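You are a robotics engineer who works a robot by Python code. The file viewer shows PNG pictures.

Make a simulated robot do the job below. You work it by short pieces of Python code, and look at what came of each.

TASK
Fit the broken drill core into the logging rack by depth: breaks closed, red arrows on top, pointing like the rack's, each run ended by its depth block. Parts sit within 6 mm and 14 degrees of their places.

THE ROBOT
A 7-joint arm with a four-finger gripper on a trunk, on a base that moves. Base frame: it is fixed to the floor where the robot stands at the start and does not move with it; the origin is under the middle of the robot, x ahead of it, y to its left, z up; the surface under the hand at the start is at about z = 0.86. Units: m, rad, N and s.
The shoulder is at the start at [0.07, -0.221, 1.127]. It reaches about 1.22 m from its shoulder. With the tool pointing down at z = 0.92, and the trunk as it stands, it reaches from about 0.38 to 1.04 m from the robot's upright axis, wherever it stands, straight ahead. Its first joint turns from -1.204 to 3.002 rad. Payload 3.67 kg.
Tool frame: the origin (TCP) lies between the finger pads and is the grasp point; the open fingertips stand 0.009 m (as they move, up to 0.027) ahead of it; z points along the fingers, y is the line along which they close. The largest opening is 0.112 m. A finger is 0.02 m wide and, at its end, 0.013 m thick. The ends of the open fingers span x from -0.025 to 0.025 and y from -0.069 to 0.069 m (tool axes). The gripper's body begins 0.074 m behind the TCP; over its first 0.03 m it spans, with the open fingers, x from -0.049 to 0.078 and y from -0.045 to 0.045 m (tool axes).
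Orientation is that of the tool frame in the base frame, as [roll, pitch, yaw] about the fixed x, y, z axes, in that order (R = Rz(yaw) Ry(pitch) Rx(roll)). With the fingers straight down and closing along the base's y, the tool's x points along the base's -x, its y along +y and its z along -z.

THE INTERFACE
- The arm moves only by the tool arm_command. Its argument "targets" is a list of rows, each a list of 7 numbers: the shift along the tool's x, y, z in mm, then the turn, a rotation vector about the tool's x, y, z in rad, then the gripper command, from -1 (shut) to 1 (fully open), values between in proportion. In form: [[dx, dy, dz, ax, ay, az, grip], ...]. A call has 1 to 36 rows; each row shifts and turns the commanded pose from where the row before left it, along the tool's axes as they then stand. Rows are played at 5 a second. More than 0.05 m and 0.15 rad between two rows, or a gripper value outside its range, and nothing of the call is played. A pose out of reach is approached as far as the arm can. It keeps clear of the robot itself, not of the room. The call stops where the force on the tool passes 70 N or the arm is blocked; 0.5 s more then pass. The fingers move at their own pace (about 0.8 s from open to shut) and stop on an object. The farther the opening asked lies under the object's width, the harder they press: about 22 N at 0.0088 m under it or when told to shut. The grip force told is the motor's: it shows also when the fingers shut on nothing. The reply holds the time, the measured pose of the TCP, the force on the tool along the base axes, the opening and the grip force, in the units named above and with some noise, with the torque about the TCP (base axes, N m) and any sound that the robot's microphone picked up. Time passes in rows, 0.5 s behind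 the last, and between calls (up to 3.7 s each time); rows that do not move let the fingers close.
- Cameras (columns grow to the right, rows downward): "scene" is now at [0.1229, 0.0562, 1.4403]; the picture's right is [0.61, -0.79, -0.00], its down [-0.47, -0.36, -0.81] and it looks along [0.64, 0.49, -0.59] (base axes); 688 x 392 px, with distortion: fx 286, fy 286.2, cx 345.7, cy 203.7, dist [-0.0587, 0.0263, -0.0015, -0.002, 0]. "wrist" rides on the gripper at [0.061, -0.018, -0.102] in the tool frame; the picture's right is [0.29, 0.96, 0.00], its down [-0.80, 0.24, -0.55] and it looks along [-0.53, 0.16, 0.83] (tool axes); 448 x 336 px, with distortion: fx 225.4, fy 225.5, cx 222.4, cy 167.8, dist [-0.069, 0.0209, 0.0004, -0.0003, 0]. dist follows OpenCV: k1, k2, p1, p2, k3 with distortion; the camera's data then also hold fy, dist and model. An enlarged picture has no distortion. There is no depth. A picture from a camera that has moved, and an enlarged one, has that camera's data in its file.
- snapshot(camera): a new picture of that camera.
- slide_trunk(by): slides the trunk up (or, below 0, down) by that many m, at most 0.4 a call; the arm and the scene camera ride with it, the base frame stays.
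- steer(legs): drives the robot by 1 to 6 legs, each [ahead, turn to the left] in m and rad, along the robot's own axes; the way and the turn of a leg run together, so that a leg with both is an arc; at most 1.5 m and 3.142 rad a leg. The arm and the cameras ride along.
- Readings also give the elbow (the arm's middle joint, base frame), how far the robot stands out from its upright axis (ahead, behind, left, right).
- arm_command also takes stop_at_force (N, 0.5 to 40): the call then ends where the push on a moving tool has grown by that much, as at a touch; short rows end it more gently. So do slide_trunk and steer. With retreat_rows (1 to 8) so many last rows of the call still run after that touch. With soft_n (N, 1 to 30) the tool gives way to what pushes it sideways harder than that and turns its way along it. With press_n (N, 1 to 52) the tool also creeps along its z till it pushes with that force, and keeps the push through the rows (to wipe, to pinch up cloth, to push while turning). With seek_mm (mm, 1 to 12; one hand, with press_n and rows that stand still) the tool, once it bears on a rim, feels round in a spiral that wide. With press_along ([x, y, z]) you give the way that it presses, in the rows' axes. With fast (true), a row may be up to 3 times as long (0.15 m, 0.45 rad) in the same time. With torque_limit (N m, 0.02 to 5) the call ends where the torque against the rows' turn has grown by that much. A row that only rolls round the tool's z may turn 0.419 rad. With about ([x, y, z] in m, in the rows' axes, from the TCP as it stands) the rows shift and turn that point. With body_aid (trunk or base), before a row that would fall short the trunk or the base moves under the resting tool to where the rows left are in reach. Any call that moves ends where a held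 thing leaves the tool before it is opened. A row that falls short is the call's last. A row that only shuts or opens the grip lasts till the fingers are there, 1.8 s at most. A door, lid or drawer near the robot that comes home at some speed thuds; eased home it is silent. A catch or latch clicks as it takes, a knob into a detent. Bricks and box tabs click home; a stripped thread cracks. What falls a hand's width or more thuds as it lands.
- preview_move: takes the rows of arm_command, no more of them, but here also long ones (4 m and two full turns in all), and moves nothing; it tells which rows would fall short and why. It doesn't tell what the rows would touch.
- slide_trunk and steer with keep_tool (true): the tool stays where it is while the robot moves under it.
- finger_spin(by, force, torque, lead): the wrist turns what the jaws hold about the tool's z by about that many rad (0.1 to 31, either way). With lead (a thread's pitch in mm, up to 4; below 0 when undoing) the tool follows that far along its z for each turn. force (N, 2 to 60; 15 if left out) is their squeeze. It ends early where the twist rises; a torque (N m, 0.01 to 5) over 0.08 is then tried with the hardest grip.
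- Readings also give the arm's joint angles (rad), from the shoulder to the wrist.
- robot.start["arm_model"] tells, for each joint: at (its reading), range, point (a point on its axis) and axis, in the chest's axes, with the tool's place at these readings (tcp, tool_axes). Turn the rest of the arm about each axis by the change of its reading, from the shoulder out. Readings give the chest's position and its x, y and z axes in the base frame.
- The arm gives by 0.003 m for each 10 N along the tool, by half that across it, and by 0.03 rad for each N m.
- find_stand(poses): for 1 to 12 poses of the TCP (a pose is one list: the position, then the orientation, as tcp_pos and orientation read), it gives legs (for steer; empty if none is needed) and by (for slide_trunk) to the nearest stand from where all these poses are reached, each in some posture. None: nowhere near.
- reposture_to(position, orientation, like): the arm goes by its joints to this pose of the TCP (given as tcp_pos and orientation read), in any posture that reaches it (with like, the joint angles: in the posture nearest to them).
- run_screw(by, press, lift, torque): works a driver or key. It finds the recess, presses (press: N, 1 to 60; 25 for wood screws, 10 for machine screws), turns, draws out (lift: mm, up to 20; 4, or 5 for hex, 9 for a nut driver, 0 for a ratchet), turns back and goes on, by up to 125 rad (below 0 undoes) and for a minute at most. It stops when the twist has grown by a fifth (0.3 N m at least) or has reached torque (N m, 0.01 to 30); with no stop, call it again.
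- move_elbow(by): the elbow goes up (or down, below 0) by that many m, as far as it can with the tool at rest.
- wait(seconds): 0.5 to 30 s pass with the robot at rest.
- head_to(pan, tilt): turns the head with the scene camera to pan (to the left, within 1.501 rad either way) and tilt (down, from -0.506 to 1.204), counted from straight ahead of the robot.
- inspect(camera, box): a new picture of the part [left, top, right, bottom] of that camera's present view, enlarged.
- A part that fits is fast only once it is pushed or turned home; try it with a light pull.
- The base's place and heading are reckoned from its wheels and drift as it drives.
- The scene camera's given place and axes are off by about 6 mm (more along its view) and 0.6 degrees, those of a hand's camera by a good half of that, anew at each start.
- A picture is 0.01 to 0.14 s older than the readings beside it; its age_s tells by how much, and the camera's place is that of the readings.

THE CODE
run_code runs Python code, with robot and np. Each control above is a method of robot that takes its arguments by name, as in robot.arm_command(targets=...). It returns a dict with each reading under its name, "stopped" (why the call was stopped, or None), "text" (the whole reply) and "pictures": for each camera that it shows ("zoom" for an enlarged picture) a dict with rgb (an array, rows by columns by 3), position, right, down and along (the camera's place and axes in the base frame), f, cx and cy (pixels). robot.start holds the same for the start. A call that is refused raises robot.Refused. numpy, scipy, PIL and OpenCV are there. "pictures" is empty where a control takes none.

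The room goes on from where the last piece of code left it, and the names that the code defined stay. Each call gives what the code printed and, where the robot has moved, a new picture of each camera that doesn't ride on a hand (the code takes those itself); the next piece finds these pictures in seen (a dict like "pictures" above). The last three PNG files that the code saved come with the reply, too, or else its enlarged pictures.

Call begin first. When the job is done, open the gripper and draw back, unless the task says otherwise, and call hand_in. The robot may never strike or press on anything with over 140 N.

Request:
begin()

```text
The code runs in /workdir/runs/start0.
time_s: 0.0
tcp_pos: [0.7394, -0.1551, 1.0199]
orientation: [-3.141, 0.0, -3.142]
contact_force: [0.5, 0.6, -0.7]
torque: [-0.01, 0.03, 0.0]
width: 0.1122
gripper_force: 0.0
joint angles: [2.594, -0.082, 0.058, 1.794, 0.056, -0.796, 0.052]
elbow: [0.3692, -0.1771, 1.5506]
trunk travel left (down, up): [-0.575, 0.265]
robot x, y, heading: [0.0008, -0.005, -0.0]
stands out: [0.796, 0.28, 0.3, 0.3]
chest position: [-0.0005, -0.0008, 1.1268]
chest axes: [[1.0, 0.0, -0.0002], [0.0, 1.0, 0.0002], [0.0002, -0.0002, 1.0]]
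head pan, tilt: [0.661, 0.634]
at 0 s; pictures: scene
```

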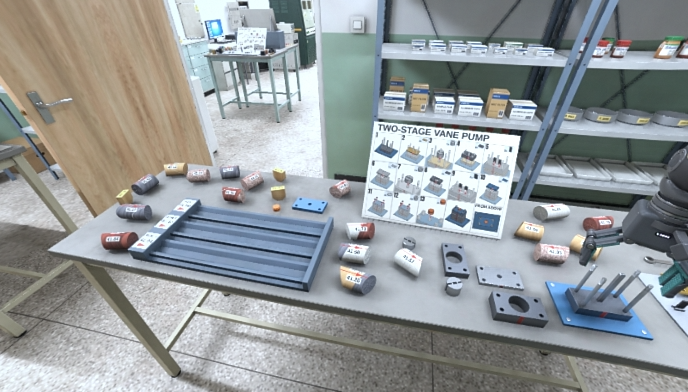

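```python
print(robot.start.keys())
print(robot.start['arm_model'])
from PIL import Image
p=robot.start['pictures']['scene']
print({k:v for k,v in p.items() if k!='rgb'})
r=robot.inspect(camera='scene',box=[80,140,380,310])
print(r['text'])
r=robot.inspect(camera='scene',box=[320,160,688,370])
r=robot.snapshot(camera='wrist')
print(r['text'])
Image.fromarray(r['pictures']['wrist']['rgb']).save('w.png')
```

```text
dict_keys(['stopped', 'text', 'time_s', 'tcp_pos', 'orientation', 'contact_force', 'torque', 'width', 'gripper_force', 'joint angles', 'elbow', 'trunk travel left (down, up)', 'robot x, y, heading', 'stands out', 'chest position', 'chest axes', 'head pan, tilt', 'pictures', 'arm_model'])
{'at': [2.59338, -0.08186, 0.05725, 1.79402, 0.05585, -0.79587, 0.05236], 'range': [[-1.15192, 2.96706], [-0.40143, 2.56563], [-2.56563, 2.56563], [0.03491, 2.51327], [-2.86234, 2.86234], [-2.00713, 2.00713], [-3.00197, 3.00197]], 'point': [[0.0698, -0.1359, 0.0001], [0.0698, -0.2212, 0.0001], [0.1508, -0.2084, 0.1329], [0.3709, -0.1766, 0.4233], [0.5059, -0.1674, 0.342], [0.7388, -0.1553, 0.1137], [0.7388, -0.1553, 0.0587]], 'axis': [[0.0, -1.0, 0.0002], [0.8536, -0.0001, -0.521], [0.5193, 0.0819, 0.8507], [-0.0913, 0.995, -0.04], [0.7136, 0.0373, -0.6995], [0.0524, -0.9986, 0.0002], [0.0002, -0.0002, -1.0]], 'slides': [False, False, False, False, False, False, False], 'tcp': [0.7389, -0.1553, -0.1078], 'tool_axes': [[-1.0, -0.0001, -0.0002], [-0.0001, 1.0, -0.0002], [0.0002, -0.0002, -1.0]]}
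{'position': array([0.1229, 0.0562, 1.4403]), 'right': array([ 6.140e-01, -7.893e-01, -3.000e-04]), 'down': array([-0.4675, -0.3633, -0.8059]), 'along': array([ 0.636 ,  0.495 , -0.5921]), 'f': 286.0, 'cx': 345.7, 'cy': 203.7, 'fy': 286.2, 'dist': array([-0.0587,  0.0263, -0.0015, -0.002 ,  0.    ]), 'model': 'radial', 'age_s': 0.09}
2.22 times; it has an f, cx and cy of its own
taken
at 0 s; pictures: w.png
```

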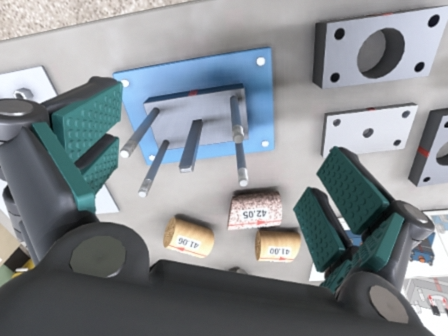

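```python
def insp(cam,box,name):
    r=robot.inspect(camera=cam,box=box)
    p=r['pictures']['zoom']
    Image.fromarray(p['rgb']).save(name)
    print(p['rgb'].shape,r['text'])
    return p
a=insp('scene',[90,150,260,280],'a.png')
b=insp('scene',[230,150,450,310],'b.png')
c=insp('scene',[480,180,688,350],'c.png')
```

```text
(389, 688, 3) 2.91 times; it has an f, cx and cy of its own
(389, 688, 3) 2.39 times; it has an f, cx and cy of its own
(389, 688, 3) 2.20 times; it has an f, cx and cy of its own
at 0 s; pictures: a.png, b.png, c.png
```

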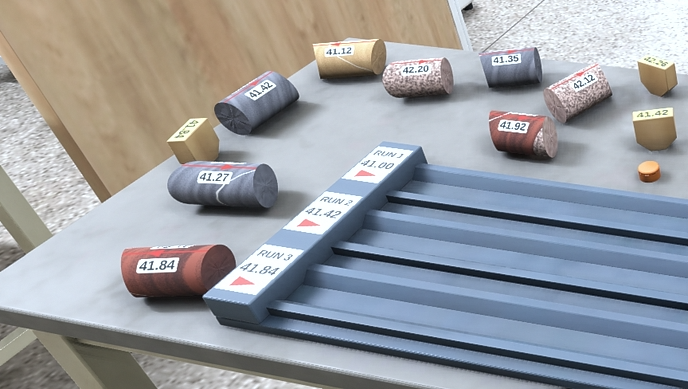

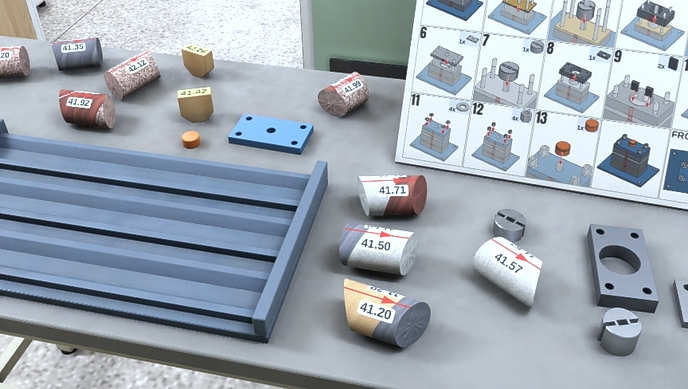

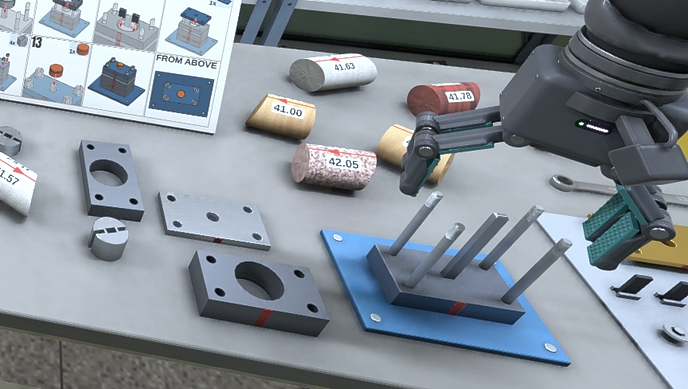

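```python
import cv2, pickle, time
from scipy.spatial.transform import Rotation as Rot
np.set_printoptions(precision=4,suppress=True,linewidth=160)
def KD(p):
    K=np.array([[p['f'],0,p['cx']],[0,p.get('fy',p['f']),p['cy']],[0,0,1.]])
    d=np.array(p['dist'],float) if p.get('dist') is not None else np.zeros(5)
    return K,d
def RC(p):
    M=np.array([p['right'],p['down'],p['along']],float).T
    u,s,vt=np.linalg.svd(M); return u@vt
def ray(p,uv):
    K,d=KD(p)
    n=cv2.undistortPoints(np.array(uv,float).reshape(-1,1,2),K,d).reshape(-1,2)
    v=np.c_[n,np.ones(len(n))]@RC(p).T
    return v/np.linalg.norm(v,axis=1)[:,None]
def onz(p,uv,z):
    v=ray(p,uv); o=np.array(p['position'])
    return o+v*((z-o[2])/v[:,2])[:,None]
def proj(p,X):
    K,d=KD(p)
    Xc=(np.array(X,float).reshape(-1,3)-np.array(p['position']))@RC(p)
    return cv2.projectPoints(Xc,np.zeros(3),np.zeros(3),K,d)[0].reshape(-1,2)
p0=robot.start['pictures']['scene']
pts={'41.84':(118,240),'41.27':(134,212),'41.42':(145,185),'41.12':(176,169),'42.20':(198,175),'41.35':(230,172),'42.12':(253,181),'41.92':(232,194),'41.99':(340,188),'41.71':(360,230),'41.50':(354,253),'41.20':(357,279),'41.57':(408,261),'41.00':(530,231),'41.63':(551,212),'41.78':(598,223),'42.05':(552,253),'41.06':(585,246),'b41.84':(124,196),'b42.26':(279,173),'b41.42':(278,191)}
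for k,v in pts.items(): print(k,onz(p0,v,0.885)[0])
print(onz(p0,[(130,256),(192,205),(331,226),(307,292),(48,251),(180,163),(688,362)],0.86))
r=robot.head_to(pan=-0.4,tilt=0.7)
print(r['text'])
```

```text
41.84 [0.182  0.9246 0.885 ]
41.27 [0.265  1.0294 0.885 ]
41.42 [0.3576 1.1729 0.885 ]
41.12 [0.4874 1.1989 0.885 ]
42.20 [0.5174 1.083  0.885 ]
41.35 [0.6071 1.0037 0.885 ]
42.12 [0.6208 0.8775 0.885 ]
41.92 [0.5224 0.8657 0.885 ]
41.99 [0.7811 0.594  0.885 ]
41.71 [0.6428 0.4079 0.885 ]
41.50 [0.5581 0.3669 0.885 ]
41.20 [0.4931 0.3096 0.885 ]
41.57 [0.6207 0.2391 0.885 ]
41.00 [0.9463 0.0044 0.885 ]
41.63 [ 1.0908 -0.0334  0.885 ]
41.78 [ 1.1185 -0.1605  0.885 ]
42.05 [ 0.8845 -0.0623  0.885 ]
41.06 [ 0.9726 -0.1342  0.885 ]
b41.84 [0.2805 1.1563 0.885 ]
b42.26 [0.7192 0.8456 0.885 ]
b41.42 [0.6332 0.7533 0.885 ]
[[ 0.1809  0.8644  0.86  ]
 [ 0.4147  0.9544  0.86  ]
 [ 0.6262  0.5056  0.86  ]
 [ 0.4034  0.3933  0.86  ]
 [ 0.0426  1.0706  0.86  ]
 [ 0.5404  1.2888  0.86  ]
 [ 0.7438 -0.3214  0.86  ]]
time_s: 1.7
tcp_pos: [0.7394, -0.1551, 1.0199]
orientation: [-3.141, 0.0, -3.142]
contact_force: [-0.7, 0.5, 0.2]
torque: [0.0, 0.03, -0.01]
width: 0.1122
gripper_force: 0.0
joint angles: [2.594, -0.082, 0.058, 1.794, 0.056, -0.796, 0.052]
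elbow: [0.3692, -0.1771, 1.5506]
trunk travel left (down, up): [-0.575, 0.265]
robot x, y, heading: [0.0008, -0.005, -0.0]
stands out: [0.796, 0.28, 0.3, 0.3]
chest position: [-0.0005, -0.0008, 1.1268]
chest axes: [[1.0, 0.0, -0.0002], [0.0, 1.0, 0.0002], [0.0002, -0.0002, 1.0]]
head pan, tilt: [-0.398, 0.698]
at 2 s; pictures: scene
```

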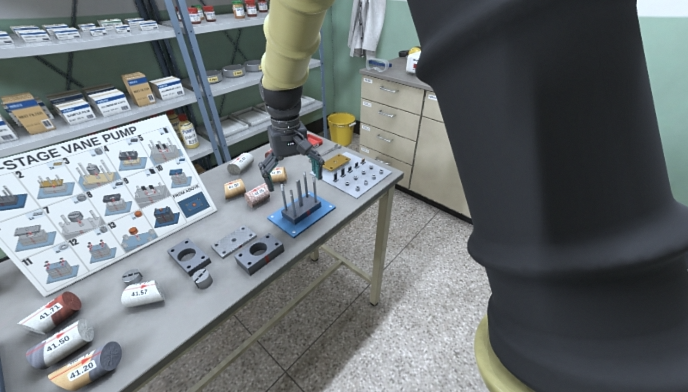

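```python
S={'r':r,'grip':1.0}
def upd(r):
    if 'tcp_pos' in r: S['r']=r
    return r
def pose():
    r=S['r']; return np.array(r['tcp_pos'],float),Rot.from_euler('xyz',r['orientation']).as_matrix()
def Rz(a): return Rot.from_rotvec([0,0,a]).as_matrix()
RD=np.array([[-1,0,0],[0,1,0],[0,0,-1.]])
def Rdown(yaw): return Rz(yaw)@RD
def mkrows(p0,R0,way,grip,step=0.04,astep=0.12):
    rows=[]
    for (p1,R1) in way:
        p1=np.array(p1,float)
        rv=Rot.from_matrix(R0.T@R1).as_rotvec()
        n=max(1,int(np.ceil(max(np.linalg.norm(p1-p0)/step,np.linalg.norm(rv)/astep))))
        Rp=R0
        for i in range(n):
            d=Rp.T@((p1-p0)/n)*1000
            rows.append([*map(float,d),*map(float,rv/n),float(grip)])
            Rp=Rp@Rot.from_rotvec(rv/n).as_matrix()
        p0,R0=p1,R1
    return rows
def brief(r):
    print('t',r.get('time_s'),'p',r['tcp_pos'],'o',r['orientation'],'F',r['contact_force'],'w',r['width'],'gf',r['gripper_force'],'stop',r['stopped'])
def play(rows,**kw):
    for i in range(0,len(rows),36):
        r=upd(robot.arm_command(targets=rows[i:i+36],**kw))
        if r['stopped']: 
            print('STOPPED',r['stopped']); break
    return r
def goto(p,R=None,grip=None,step=0.04,astep=0.12,**kw):
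    p0,R0=pose()
    if R is None: R=R0
    if grip is not None: S['grip']=grip
    return play(mkrows(p0,R0,[(p,R)],S['grip'],step,astep),**kw)
def snap(cam='wrist',name=None):
    r=upd(robot.snapshot(camera=cam)); p=r['pictures'][cam]
    if name: Image.fromarray(p['rgb']).save(name)
    return p
r=goto([0.74,-0.155,1.15]); print(r['text'])
r=goto([0.90,-0.1,1.15]); print(r['text'])
w=snap('wrist','w.png'); print({k:v for k,v in w.items() if k!='rgb'})
```

```text
time_s: 3.0
tcp_pos: [0.7391, -0.1551, 1.1477]
orientation: [-3.141, 0.001, -3.142]
contact_force: [0.1, 0.0, 0.1]
torque: [0.01, 0.0, -0.03]
width: 0.1122
gripper_force: 0.1
joint angles: [2.731, -0.072, 0.059, 1.703, 0.049, -1.025, 0.058]
elbow: [0.3086, -0.1837, 1.5867]
joints allow a turn about the tool's z of: [0.698, -3.84]
trunk travel left (down, up): [-0.575, 0.265]
robot x, y, heading: [0.0008, -0.005, -0.0]
stands out: [0.793, 0.28, 0.3, 0.3]
chest position: [-0.0004, -0.0008, 1.1268]
chest axes: [[1.0, 0.0, -0.0003], [0.0, 1.0, 0.0003], [0.0003, -0.0003, 1.0]]
head pan, tilt: [-0.398, 0.698]
time_s: 4.5
tcp_pos: [0.9004, -0.1012, 1.1526]
orientation: [3.14, -0.006, 3.14]
contact_force: [0.8, 0.9, -0.4]
torque: [0.01, 0.02, 0.0]
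width: 0.1122
gripper_force: 0.0
joint angles: [2.421, -0.124, 0.063, 1.166, 0.054, -1.253, 0.113]
elbow: [0.4381, -0.1545, 1.4894]
joints allow a turn about the tool's z of: [1.047, -3.665]
trunk travel left (down, up): [-0.575, 0.265]
robot x, y, heading: [0.0008, -0.005, -0.0]
stands out: [0.952, 0.28, 0.3, 0.3]
chest position: [-0.0007, -0.0008, 1.1268]
chest axes: [[1.0, -0.0002, 0.0], [0.0002, 1.0, 0.0003], [0.0, -0.0003, 1.0]]
head pan, tilt: [-0.398, 0.698]
{'position': array([ 0.8392, -0.1197,  1.2536]), 'right': array([-0.2874,  0.9578,  0.0015]), 'down': array([0.7987, 0.2388, 0.5523]), 'along': array([ 0.5287,  0.16  , -0.8337]), 'f': 225.4, 'cx': 222.4, 'cy': 167.8, 'fy': 225.5, 'dist': array([-0.069 ,  0.0209,  0.0004, -0.0003,  0.    ]), 'model': 'radial', 'age_s': 0.109}
at 4 s; pictures: scene, w.png
```

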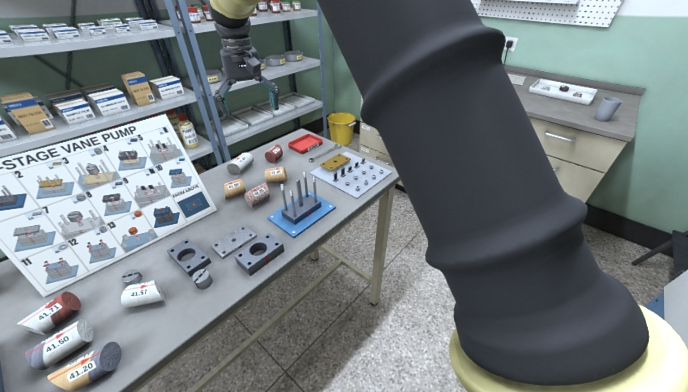

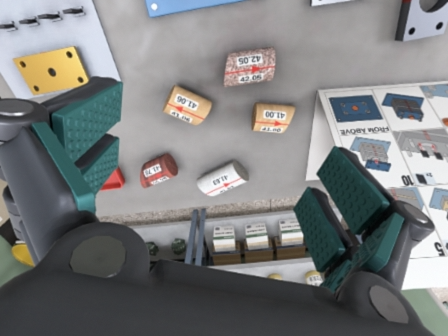

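```python
a=insp('wrist',[150,35,310,150],'a.png')
b=insp('wrist',[130,130,260,215],'b.png')
print({k:v for k,v in a.items() if k!='rgb'})
r=upd(robot.head_to(pan=1.0,tilt=0.65))
c=insp('scene',[200,100,500,300],'c.png')
```

```text
(333, 448, 3) 2.72 times; it has an f, cx and cy of its own
(333, 448, 3) 3.41 times; it has an f, cx and cy of its own
{'position': array([ 0.8392, -0.1197,  1.2536]), 'right': array([-0.2874,  0.9578,  0.0015]), 'down': array([0.7987, 0.2388, 0.5523]), 'along': array([ 0.5287,  0.16  , -0.8337]), 'f': 612.2, 'cx': 202.2, 'cy': 376.6, 'age_s': 0.109}
(389, 688, 3) 1.90 times; it has an f, cx and cy of its own
at 6 s; pictures: scene, a.png, b.png, c.png
```

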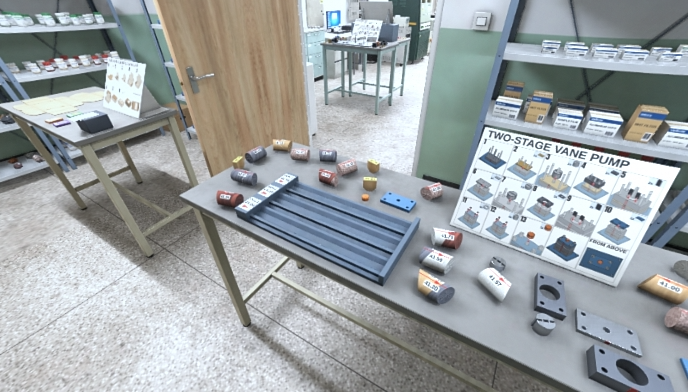

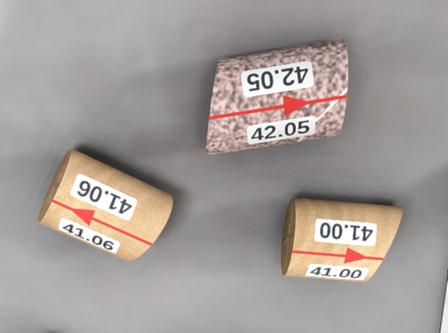

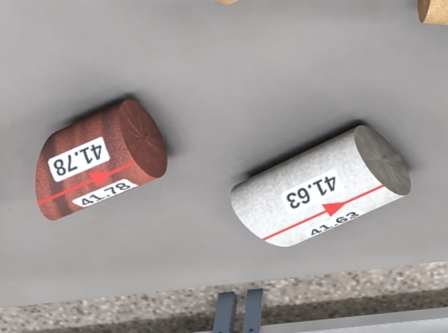

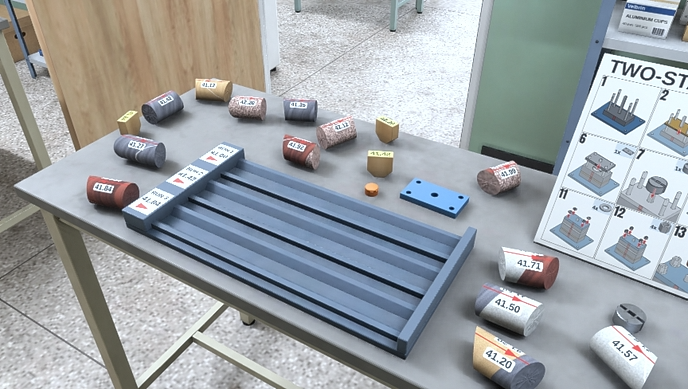

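```python
AM=robot.start['arm_model']
q_at=np.array(AM['at']); AP=np.array(AM['point']); AX=np.array(AM['axis']); AX/=np.linalg.norm(AX,axis=1)[:,None]; QR=np.array(AM['range'])
def fk_chest(q,allp=False):
    R=np.eye(3); t=np.zeros(3); P=[]; A=[]
    for i in range(7):
        P.append(R@AP[i]+t); A.append(R@AX[i])
        Ri=Rot.from_rotvec(AX[i]*(q[i]-q_at[i])).as_matrix()
        t=R@(AP[i]-Ri@AP[i])+t; R=R@Ri
    p=R@np.array(AM['tcp'])+t; Rt=R@np.array(AM['tool_axes']).T
    return (p,Rt,np.array(P),np.array(A)) if allp else (p,Rt)
r=S['r']; print(fk_chest(np.array(r['joint angles']))[0]+r['chest position'],r['tcp_pos'])
for a in [0.8,1.2,1.8,2.5,-2.0,-3.0,-3.6]:
    t=robot.preview_move(targets=[[0,0,0,0,0,a,1]])
    print(a,t['text'])
```

```text
[ 0.8992 -0.1003  1.1516] [0.9001, -0.1011, 1.1524]
0.8 every row is in reach
1.2 every row is in reach
1.8 every row is in reach
2.5 every row is in reach
-2.0 every row is in reach
-3.0 every row is in reach
-3.6 every row is in reach
at 6 s; pictures: scene
```

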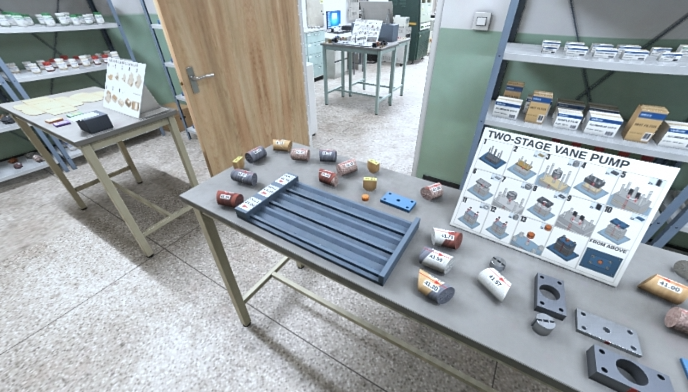

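```python
ps=seen['scene']
E=onz(ps,[(181,197),(400,296),(500,344)],0.86); print(E)
print('poster',onz(ps,[(450,223),(616,289)],0.86))
r=goto([0.55,-0.15,1.2]); brief(r)
r=upd(robot.head_to(pan=0.5,tilt=1.2)); print(r['stands out'])
```

```text
[[0.0471 1.0605 0.86  ]
 [0.4243 0.3445 0.86  ]
 [0.5206 0.1408 0.86  ]]
poster [[0.7294 0.4591 0.86  ]
 [0.8839 0.0626 0.86  ]]
t 9.1 p [0.5503, -0.1478, 1.1986] o [-3.141, 0.002, 3.141] F [-0.1, 0.9, -0.1] w 0.1122 gf 0.0 stop None
[0.617, 0.28, 0.3, 0.501]
at 10 s; pictures: scene
```

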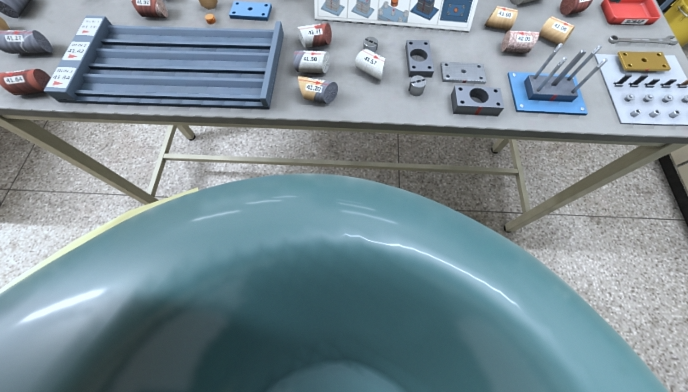

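```python
r=upd(robot.head_to(pan=-0.3,tilt=0.75))
print(S['r']['elbow'])
r=upd(robot.steer(legs=[[0,1.0],[0.19,0]])); print(r['text'])
```

```text
[0.1883, -0.4108, 1.5973]
time_s: 16.3
tcp_pos: [0.5262, 0.5444, 1.1975]
orientation: [3.141, -0.001, -2.144]
contact_force: [0.4, 0.0, -0.9]
torque: [0.0, -0.01, 0.0]
width: 0.1122
gripper_force: 0.0
joint angles: [2.96, 0.405, 0.473, 2.084, -0.492, -1.126, 0.667]
elbow: [0.5492, 0.0945, 1.5987]
trunk travel left (down, up): [-0.575, 0.265]
robot x, y, heading: [0.1063, 0.1618, 0.999]
stands out: [0.619, 0.28, 0.3, 0.501]
chest position: [0.1033, 0.1602, 1.1273]
chest axes: [[0.5414, 0.8407, -0.0009], [-0.8407, 0.5414, 0.0004], [0.0008, 0.0006, 1.0]]
head pan, tilt: [-0.3, 0.75]
at 16 s; pictures: scene
```

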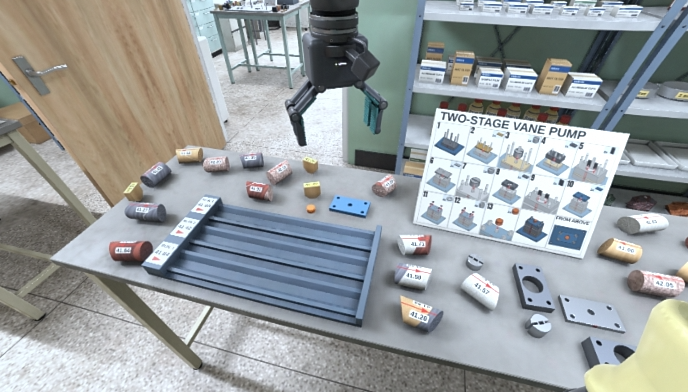

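```python
YU=np.arctan2(-0.889,0.458)
U=np.array([np.cos(YU),np.sin(YU),0]); V=np.array([-np.sin(YU),np.cos(YU),0]); Z=np.array([0,0,1.])
def W(u,v,z): return u*U+v*V+z*Z
def T(p): 
    p=np.array(p); return np.stack([p@U,p@V,p@Z],-1)
ps=seen['scene']
print(T(onz(ps,[(143,266),(207,195),(381,227),(362,318)],0.895)))
r=goto(W(-0.55,0.62,1.08),Rdown(YU+np.pi/2)); brief(r); print(r['joint angles'])
w1=snap('wrist','w.png')
a=insp('wrist',[110,20,330,190],'a.png')
```

```text
[[-0.6665  0.5487  0.895 ]
 [-0.6606  0.7993  0.895 ]
 [-0.1602  0.7877  0.895 ]
 [-0.1637  0.5435  0.895 ]]
t 19.3 p [0.2983, 0.7736, 1.0809] o [3.141, 0.002, -2.664] F [0.1, -0.4, 0.5] w 0.1122 gf 0.1 stop None
[2.601, -0.098, 0.737, 1.752, -0.36, -0.948, 1.428]
(333, 448, 3) 1.89 times; it has an f, cx and cy of its own
at 19 s; pictures: scene, w.png, a.png
```

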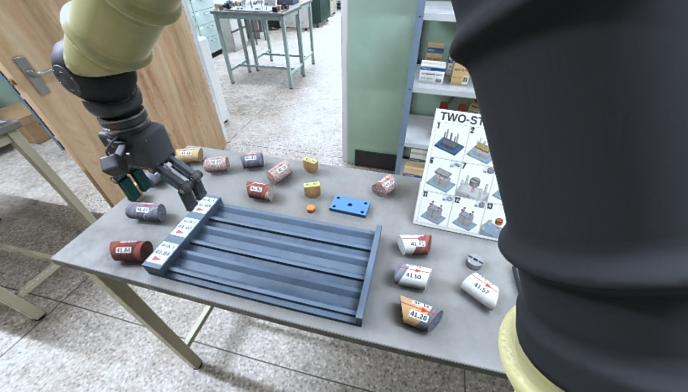

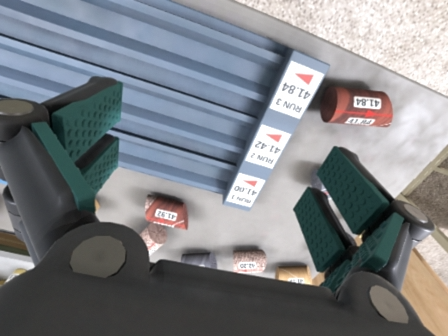

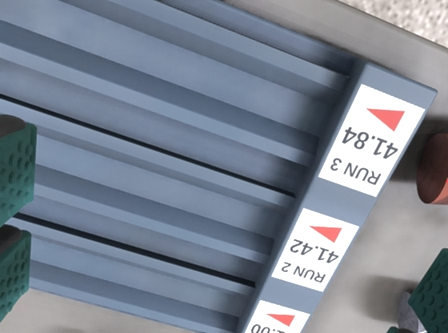

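```python
views={}
def look(key,box=None,name=None):
    if box is None: p=snap('wrist',name)
    else:
        r=upd(robot.inspect(camera='wrist',box=[float(x) for x in box])); p=r['pictures']['zoom']
        if name: Image.fromarray(p['rgb']).save(name)
    p=dict(p); p['tcp'],p['Rt']=pose(); views[key]=p
    return p
views['w1']=w1
r=goto(W(-0.56,0.67,1.02),Rdown(YU+np.pi-0.29)); brief(r); print(r['joint angles'])
look('h1',None,'w.png')
look('h1a',[120,60,230,142],'a.png')
look('h1b',[200,60,310,142],'b.png')
```

```text
t 22.7 p [0.3399, 0.8026, 1.0212] o [-3.14, -0.004, -1.391] F [0.0, -0.3, -0.4] w 0.1122 gf 0.1 stop None
[2.32, 0.063, 0.895, 1.702, -0.766, -1.04, 0.382]
at 23 s; pictures: scene, w.png, a.png, b.png
```

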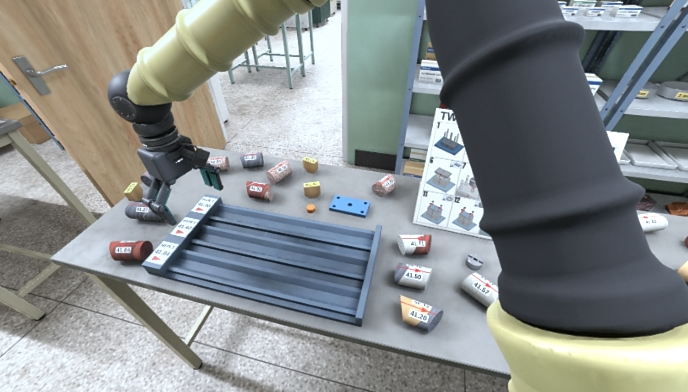

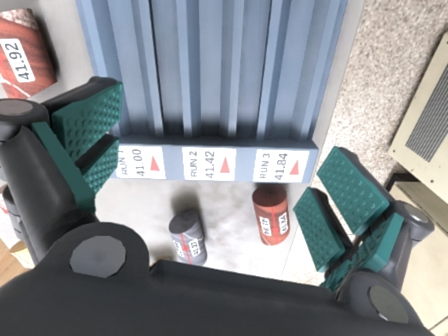

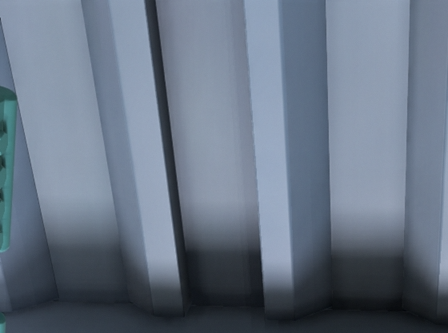

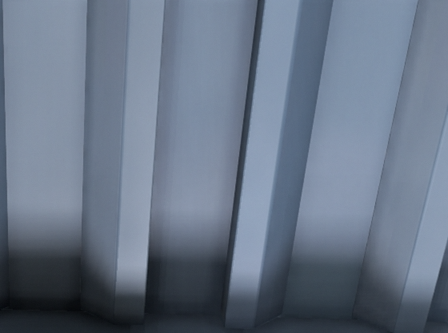

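```python
r=goto(W(-0.46,0.67,0.97),Rdown(YU+np.pi-0.29)); brief(r)
look('h2',None,'w.png')
look('h2a',[150,180,300,270],'a.png')
look('h2b',[180,200,255,256],'b.png')
```

```text
t 23.8 p [0.3823, 0.7152, 0.9691] o [3.138, 0.006, -1.382] F [0.7, -0.5, 0.2] w 0.1122 gf 0.1 stop None
at 24 s; pictures: scene, w.png, a.png, b.png
```

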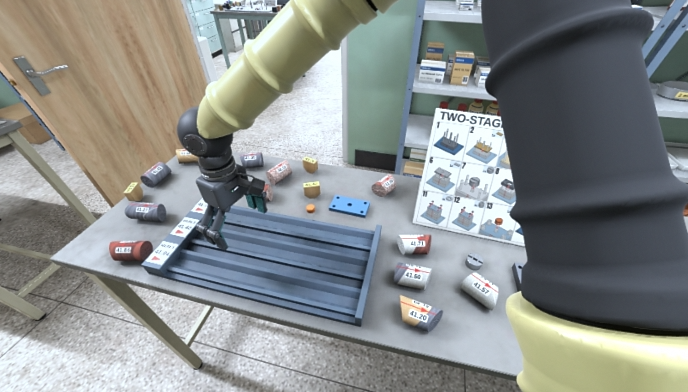

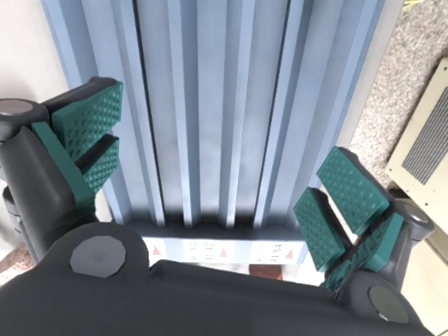

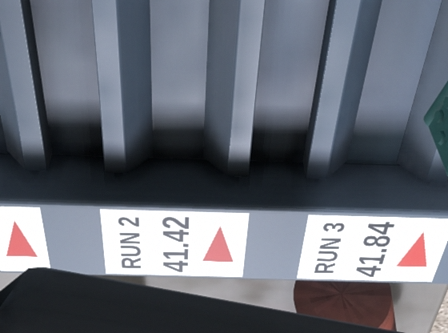

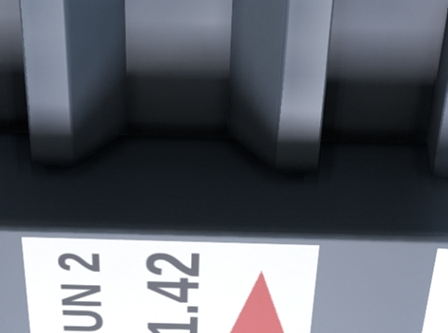

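```python
def camnow():
    p=snap('wrist'); return p
# nominal mounting from readings
Ms=[];ts=[]
for k in ['h1','h2']:
    p=views[k]; Ms.append(p['Rt'].T@RC(p)); ts.append(p['Rt'].T@(p['position']-p['tcp']))
print(Ms,ts)
M0=Rot.from_matrix(Ms).mean().as_matrix(); t0=np.mean(ts,0)
p=views['h1']
print(T(onz(p,[(153,164),(225,165),(294,168)],0.90)))
def box_for(p,X,size):
    X=np.array(X); c=proj(p,X)[0]; d=(X-p['position'])@np.array(p['along'])
    hh=max(28.5,size/2/d*p['f']); hw=hh*4/3
    cx=np.clip(c[0],hw,448-hw); cy=np.clip(c[1],hh,336-hh)
    return [cx-hw,cy-hh,cx+hw,cy+hh]
def fakecam():
    tp,Rt=pose(); Rc=Rt@M0
    return dict(position=tp+Rt@t0,right=Rc[:,0],down=Rc[:,1],along=Rc[:,2],f=225.4,fy=225.5,cx=222.4,cy=167.8,dist=np.array([-0.069,0.0209,0.0004,-0.0003,0]))
def lookX(key,X,size,name=None):
    return look(key,box_for(fakecam(),X,size),name)
def tool_for(X,R,dist,row=110):
    # TCP so that X appears at given picture row, at given distance
    Rc=R@M0; v=np.array([0,(row-167.8)/225.5,1]); v=Rc@(v/np.linalg.norm(v))
    return np.array(X)-v*dist-R@t0
def settle(): return upd(robot.wait(seconds=0.5))
Xc=W(-0.64,0.673,0.90)
cal=[(YU+np.pi-0.29,0,0,0.26,110),(YU+np.pi+0.7,0,0,0.26,60),(YU+np.pi+0.3,0.3,0,0.24,60),(YU+np.pi-0.29,-0.25,0,0.25,60),(YU+np.pi-0.29,0,0.3,0.25,60),(YU+np.pi-0.9,0,-0.3,0.28,120),(YU+np.pi/2,0,0,0.30,130),(YU+0.8,0,0,0.26,60)]
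for i,(yaw,ax,ay,d,row) in enumerate(cal):
    R=Rdown(yaw)@Rot.from_rotvec([ax,ay,0]).as_matrix()
    P=tool_for(Xc,R,d,row); print(i,T(P))
```

```text
[array([[ 0.2891, -0.797 , -0.5303],
       [ 0.9573,  0.2401,  0.161 ],
       [-0.0009, -0.5542,  0.8324]]), array([[ 0.2891, -0.7976, -0.5293],
       [ 0.9573,  0.2396,  0.1619],
       [-0.0023, -0.5535,  0.8328]])] [array([ 0.0609, -0.0171, -0.1011]), array([ 0.0606, -0.0191, -0.1013])]
[[-0.6362  0.7502  0.9   ]
 [-0.6379  0.6655  0.9   ]
 [-0.6424  0.5832  0.9   ]]
0 [-0.6177  0.6737  1.0442]
1 [-0.6552  0.6509  1.0562]
2 [-0.6531  0.6188  1.0279]
3 [-0.6578  0.7085  1.0436]
4 [-0.7085  0.6856  1.0317]
5 [-0.5786  0.6153  1.0406]
6 [-0.6222  0.6166  1.0726]
7 [-0.6271  0.6965  1.0562]
at 24 s; pictures: none, as the robot has not moved
```

```python
def sheet(ims,name,cols=3):
    ims=[np.asarray(i) for i in ims]
    h=max(i.shape[0] for i in ims); w=max(i.shape[1] for i in ims); rows=(len(ims)+cols-1)//cols
    o=np.zeros((rows*h,cols*w,3),np.uint8)
    for n,i in enumerate(ims): o[(n//cols)*h:(n//cols)*h+i.shape[0],(n%cols)*w:(n%cols)*w+i.shape[1]]=i
    Image.fromarray(o).save(name)
labs=[W(-0.637,0.750,0.9),W(-0.639,0.666,0.9),W(-0.642,0.583,0.9)]
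goto(W(-0.5,0.67,1.05))
for i,(yaw,ax,ay,d,row) in enumerate(cal):
    R=Rdown(yaw)@Rot.from_rotvec([ax,ay,0]).as_matrix()
    r=goto(tool_for(Xc,R,d,row),R); 
    if r['stopped']: break
    settle()
    print(i,S['r']['joint angles'])
    look(f'c{i}')
    for j,L in enumerate(labs): lookX(f'c{i}_{j}',L,0.09)
sheet([views[f'c{i}']['rgb'] for i in range(8)],'a.png',4)
sheet([views[f'c{i}_{j}']['rgb'][::2,::2] for j in range(3) for i in range(8)],'b.png',8)
```

```text
0 [2.283, -0.014, 0.925, 1.531, -0.73, -1.119, 0.332]
1 [2.155, -0.016, 1.119, 1.438, -0.897, -1.272, -0.536]
2 [2.337, -0.129, 0.976, 1.632, -1.049, -1.023, 0.089]
3 [2.112, 0.035, 1.018, 1.33, -0.63, -1.21, 0.188]
4 [2.063, -0.279, 0.923, 0.958, -0.649, -1.606, 0.188]
5 [2.592, -0.124, 0.778, 1.868, -0.775, -0.668, 1.141]
6 [2.496, -0.171, 0.782, 1.571, -0.4, -1.018, 1.477]
7 [2.489, -0.253, 0.567, 1.466, -0.188, -1.007, 1.995]
at 43 s; pictures: scene, a.png, b.png
```

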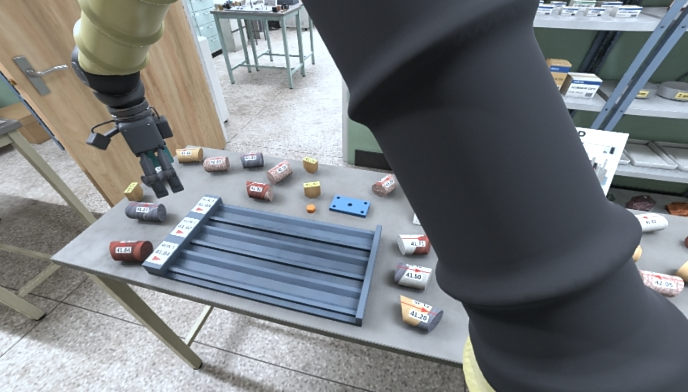

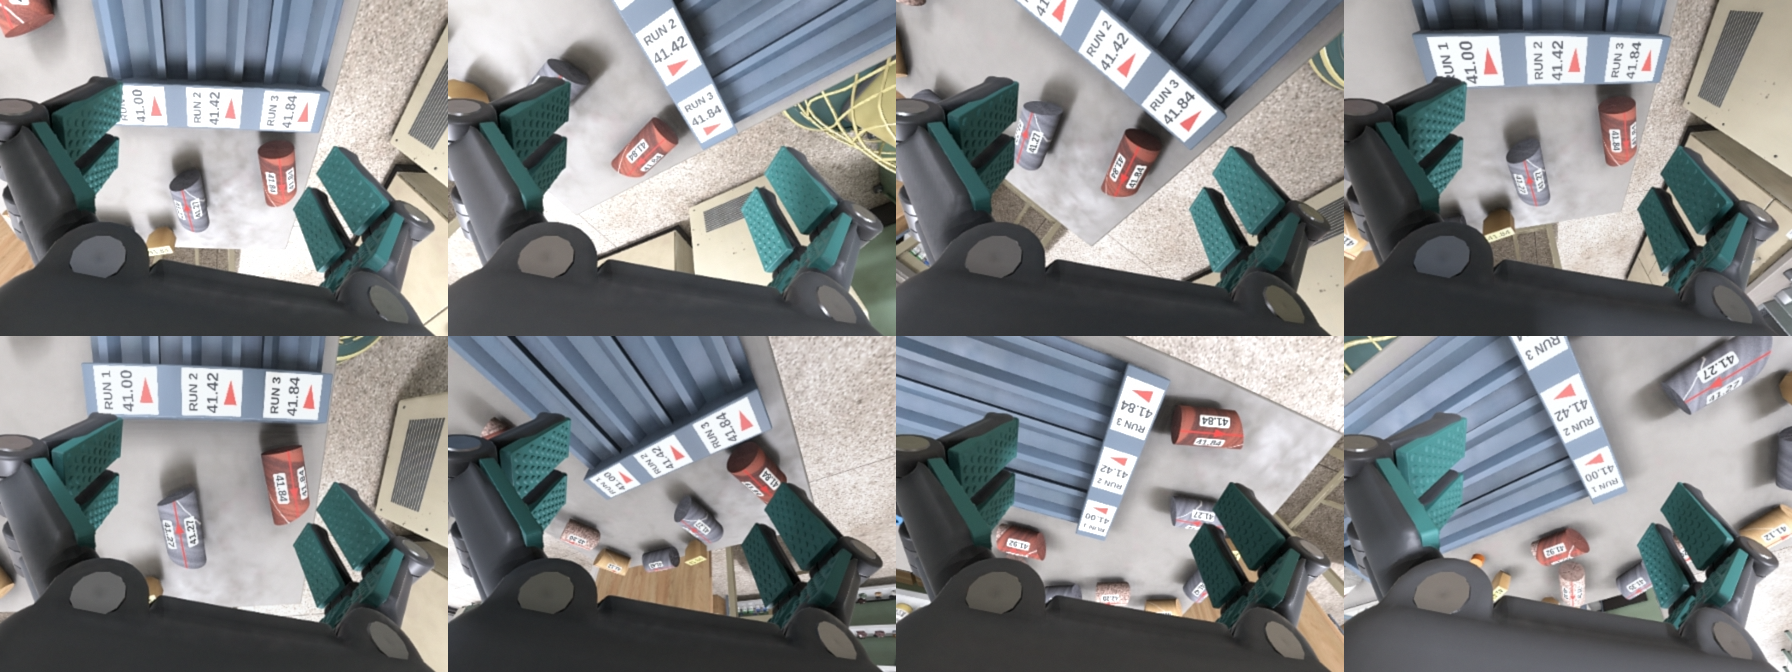

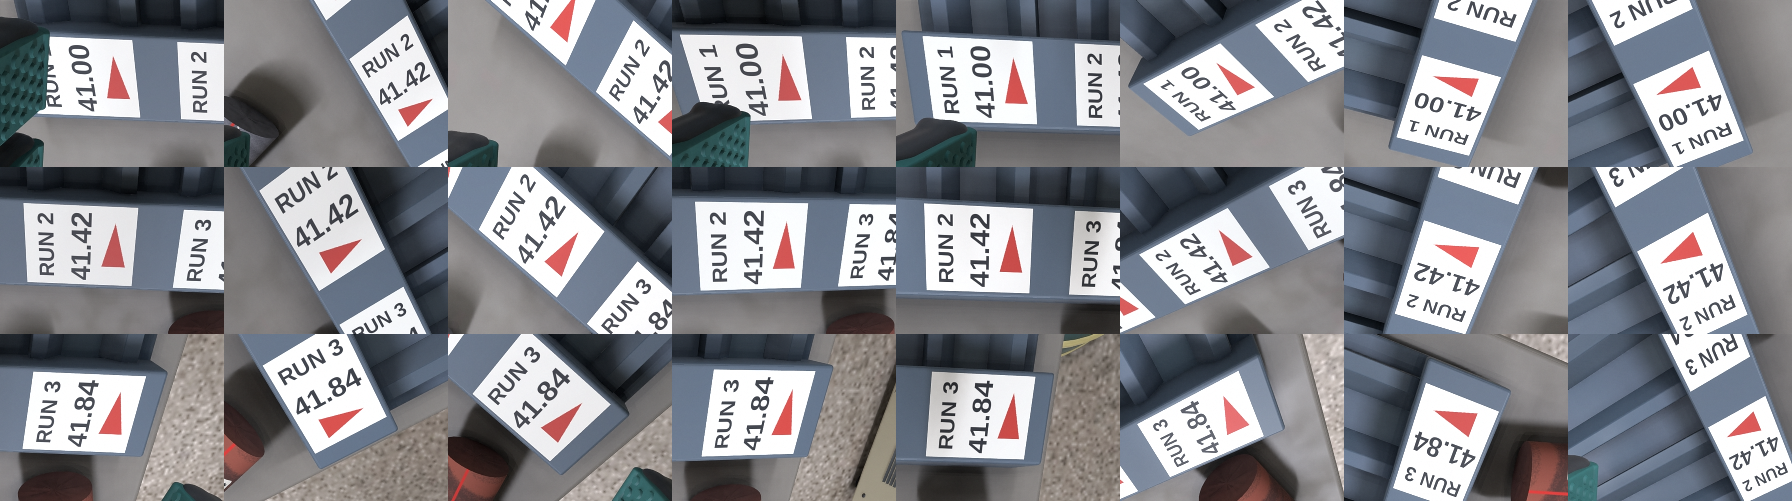

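```python
from scipy.optimize import least_squares
from scipy import ndimage as ndi
def tri_centroid(p,X,z=0.91):
    im=p['rgb'].astype(float); red=im[...,0]-np.maximum(im[...,1],im[...,2])
    m=red>55
    lab,n=ndi.label(m); c0=proj(p,X)[0]; best=None
    for k in range(1,n+1):
        mk=lab==k
        if mk.sum()<150: continue
        ys,xs=np.nonzero(mk)
        if ys.min()==0 or xs.min()==0 or ys.max()==m.shape[0]-1 or xs.max()==m.shape[1]-1: continue
        d=np.hypot(xs.mean()-c0[0],ys.mean()-c0[1])
        if d<70 and (best is None or d<best[0]): best=(d,mk)
    if best is None: return None
    mk=ndi.binary_dilation(best[1],iterations=3)
    wv=np.clip(red/np.median(red[best[1]]),0,1)*mk; wv[wv<0.15]=0
    ys,xs=np.nonzero(wv); wv=wv[ys,xs]
    P=onz(p,np.c_[xs,ys],z); dep=(P-p['position'])@np.array(p['along']); wv=wv*dep**3
    return proj(p,(P*wv[:,None]).sum(0)/wv.sum())[0]
obs=[]
for i in range(8):
    for j in range(3):
        p=views[f'c{i}_{j}']; c=tri_centroid(p,labs[j])
        if c is not None: obs.append((f'c{i}_{j}',j,c))
print(len(obs))
def corr(p,x):
    q=dict(p); Rc=RC(p); Rn=Rc@Rot.from_rotvec(x[3:6]).as_matrix()
    q['position']=np.array(p['position'])+Rc@x[:3]; q['right'],q['down'],q['along']=Rn.T
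    return q
def res(x,use=True):
    o=[]
    for k,j,c in obs:
        p=corr(views[k],x[:6] if use else np.zeros(6)); X=x[6+3*j:9+3*j]
        d=np.linalg.norm(X-p['position'])
        o+=list((proj(p,X)[0]-c)/p['f']*d*1000)
    return np.r_[o,x[:3]/0.004*0.3,x[3:6]/0.007*0.3]
x0=np.r_[np.zeros(6),np.ravel(labs)]
s0=least_squares(lambda x:res(x,False),x0,x_scale=0.001); print('uncal',np.sqrt(np.mean(s0.fun**2)),T(s0.x[6:].reshape(3,3)))
s=least_squares(res,x0,x_scale=0.001); print('cal',np.sqrt(np.mean(s.fun**2)),s.x[:6],T(s.x[6:].reshape(3,3)))
print(np.sqrt(np.diag(np.linalg.inv(s.jac.T@s.jac)))*0.4)
for (k,j,c),e in zip(obs,s.fun.reshape(-1,2)): print(k,e)
```

```text
21
uncal 0.6787570809628813 [[-0.6381  0.7494  0.8993]
 [-0.6407  0.6653  0.8993]
 [-0.6433  0.5808  0.9002]]
cal 0.381336856021178 [ 0.0005 -0.0027  0.0035 -0.0051 -0.0014 -0.0115] [[-0.6386  0.749   0.8987]
 [-0.6409  0.6658  0.8982]
 [-0.643   0.5822  0.8978]]
[0.0013 0.0012 0.0009 0.0038 0.0042 0.0042 0.0004 0.0004 0.0006 0.0002 0.0002 0.0005 0.0003 0.0003 0.0006]
c0_0 [-0.3911 -0.1682]
c0_1 [-0.4176 -0.1152]
c0_2 [-0.2546 -0.2624]
c1_1 [0.4656 0.1889]
c1_2 [ 0.5725 -0.023 ]
c2_1 [ 0.1584 -0.8274]
c2_2 [ 0.3077 -0.5898]
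c3_0 [-0.6439  0.556 ]
c3_1 [-0.5954  0.5962]
c3_2 [-0.3269  0.577 ]
c4_0 [ 0.7117 -0.0146]
c4_1 [0.4138 0.1845]
c4_2 [0.2869 0.0037]
c5_0 [-0.3366  0.3739]
c5_1 [-0.13    0.3273]
c5_2 [0.1906 0.1793]
c6_0 [ 0.2182 -0.3434]
c6_1 [ 0.2968 -0.0806]
c6_2 [0.4086 0.0464]
c7_0 [-0.6292 -0.2168]
c7_1 [-0.3442 -0.49  ]
at 43 s; pictures: none, as the robot has not moved
```

```python
XC=s.x[:6].copy(); LAB=s.x[6:].reshape(3,3).copy()
def cv_(k): return corr(views[k],XC)
def setrack(LAB,yaw=None):
    global RA,RB,RO,YR
    b=LAB[0]-LAB[2]; b[2]=0; b/=np.linalg.norm(b)
    RB=b; RA=np.array([b[1],-b[0],0])
    if yaw is not None: RA=np.array([np.cos(yaw),np.sin(yaw),0]); RB=np.array([-RA[1],RA[0],0])
    YR=np.arctan2(RA[1],RA[0]); RO=LAB.mean(0).copy(); RO[2]=0
def RW(a,b,z): return RO+a*RA+b*RB+z*Z
def RT(p):
    p=np.array(p)-RO; return np.stack([p@RA,p@RB,p@Z],-1)
setrack(LAB); print(YR)
p=cv_('h2b')
e=RT(onz(p,[(30,232),(300,241)],0.898)); print(e)
def ona(p,uv,a):
    v=ray(p,uv); o=p['position']; return o+v*((a-RT(o)[0])/(v@RA))[:,None]
print(RT(ona(p,[(32,163),(72,165),(125,135),(232,140),(277,170),(319,171),(435,172)],e[:,0].mean())))
def ortho(p,org,ex,ey,xr,yr,res=0.0005):
    xs=np.arange(xr[0],xr[1],res); ys=np.arange(yr[1],yr[0],-res)
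    G=np.array(org)+xs[None,:,None]*ex+ys[:,None,None]*ey
    uv=proj(p,G.reshape(-1,3)).reshape(len(ys),len(xs),2).astype(np.float32)
    return cv2.remap(p['rgb'],uv[...,0],uv[...,1],cv2.INTER_CUBIC)
r=goto(RW(0.2,0.0,1.06),Rdown(YR+np.pi/2)); 
r=goto(RW(0.44,-0.02,1.06),Rdown(YR+np.pi/2)); settle(); brief(r)
look('f1',None,'w.png'); lookX('f1a',RW(0.47,0,0.88),0.2,'a.png')
r=goto(RW(0.40,0.0,1.0),Rdown(YR+0.3)); settle(); brief(r); print(r['joint angles'])
look('f2'); lookX('f2a',RW(0.47,0,0.88),0.12,'b.png')
```

```text
-1.120999550420786
[[ 0.028   0.0446  0.898 ]
 [ 0.0277 -0.0088  0.898 ]]
[[ 0.0279  0.0467  0.8806]
 [ 0.0279  0.0383  0.8808]
 [ 0.0279  0.028   0.8722]
 [ 0.0279  0.0051  0.8727]
 [ 0.0279 -0.0045  0.8804]
 [ 0.0279 -0.0133  0.8804]
 [ 0.0279 -0.0377  0.8797]]
t 46.9 p [0.4691, 0.4695, 1.0601] o [-3.141, -0.001, -2.695] F [-0.9, 0.2, -0.2] w 0.1122 gf 0.1 stop None
t 49.9 p [0.4728, 0.5146, 0.9998] o [3.14, -0.004, 2.316] F [0.1, 0.7, -0.7] w 0.1122 gf 0.1 stop None
[2.873, 0.005, 0.26, 2.36, -0.14, -0.527, 2.194]
at 50 s; pictures: scene, w.png, a.png, b.png
```

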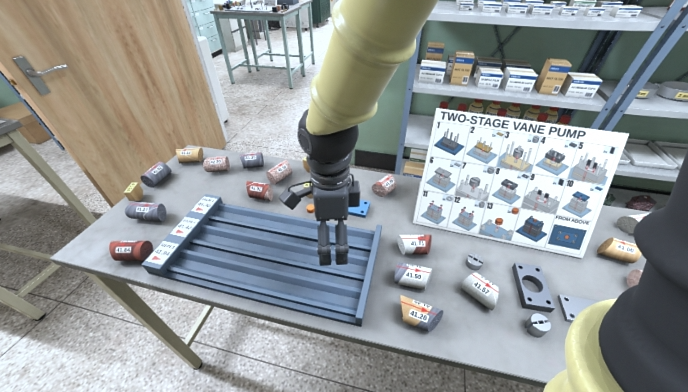

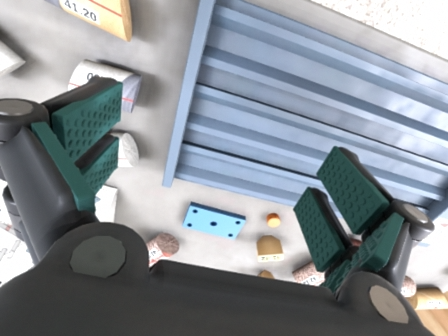

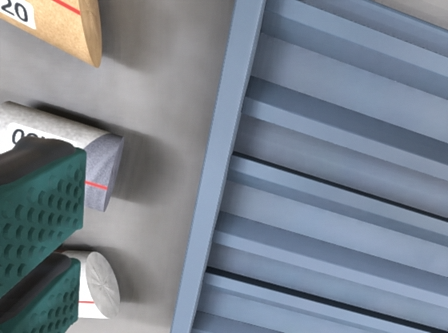

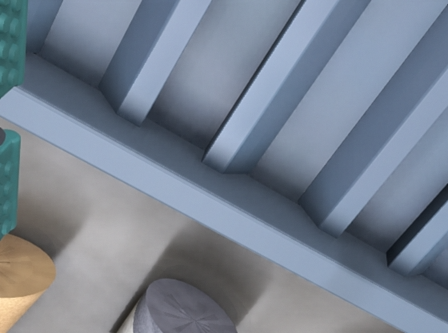

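```python
def draw(p,lines,scale=2,col=(255,255,0),base=None):
    im=cv2.resize(p['rgb'],None,fx=scale,fy=scale,interpolation=cv2.INTER_CUBIC) if base is None else base
    for L in lines:
        L=np.array(L)
        if len(L)==2: L=np.linspace(L[0],L[1],30)
        ok=((L-p['position'])@np.array(p['along']))>0.03
        uv=(proj(p,L[ok])+0.5)*scale-0.5 if ok.sum()>1 else None
        if uv is None: continue
        uv=uv[(np.abs(uv)<3000).all(1)]
        if len(uv)>1: cv2.polylines(im,[np.round(uv*16).astype(np.int32)],False,col,1,cv2.LINE_AA,4)
    return im
p=cv_('f2a')
e=RT(onz(p,[(18,88),(440,318),(5,120),(380,330)],0.898)); print(e)
print(RT(ona(p,[(100,87),(118,110),(138,124),(203,161),(222,172),(247,173),(299,203),(322,228),(339,236),(388,266)],e[:2,0].mean())))
p=cv_('f1a')
e=RT(onz(p,[(266,0),(192,330),(236,0),(172,330)],0.898)); print(e)
RK=dict(a0=0.0279,a1=0.476,bc=0.0166,pitch=0.0834,zf=0.8715,zr=0.8805,w=[0.0115,0.0214,0.030])
def racklines():
    L=[]
    for k in (-1,0,1):
        b=RK['bc']+k*RK['pitch']; w=RK['w']
        sec=[(-w[2],RK['zr']),(-w[1],RK['zr']),(-w[0],RK['zf']),(w[0],RK['zf']),(w[1],RK['zr']),(w[2],RK['zr'])]
        for db,z in sec: L.append([RW(RK['a0'],b+db,z),RW(RK['a1'],b+db,z)])
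        for a in (RK['a0'],RK['a1']): L.append([RW(a,b+db,z) for db,z in sec])
    for a in (RK['a0'],RK['a1']): L.append([RW(a,-0.11,0.898),RW(a,0.14,0.898)])
    return L
sheet([draw(cv_(k),racklines()) for k in ['f2a','f1a','h2a','w1']],'a.png',2)
```

```text
[[ 0.4704 -0.073   0.898 ]
 [ 0.4695  0.0951  0.898 ]
 [ 0.4833 -0.0726  0.898 ]
 [ 0.4877  0.0797  0.898 ]]
[[ 0.47   -0.054   0.8718]
 [ 0.47   -0.0449  0.8797]
 [ 0.47   -0.0369  0.8814]
 [ 0.47   -0.0113  0.8815]
 [ 0.47   -0.0035  0.8817]
 [ 0.47    0.0058  0.873 ]
 [ 0.47    0.0291  0.8732]
 [ 0.47    0.0401  0.8813]
 [ 0.47    0.048   0.8802]
 [ 0.47    0.0715  0.8818]]
[[ 0.4712 -0.0913  0.898 ]
 [ 0.4706  0.1114  0.898 ]
 [ 0.485  -0.0871  0.898 ]
 [ 0.4846  0.1158  0.898 ]]
at 50 s; pictures: a.png
```

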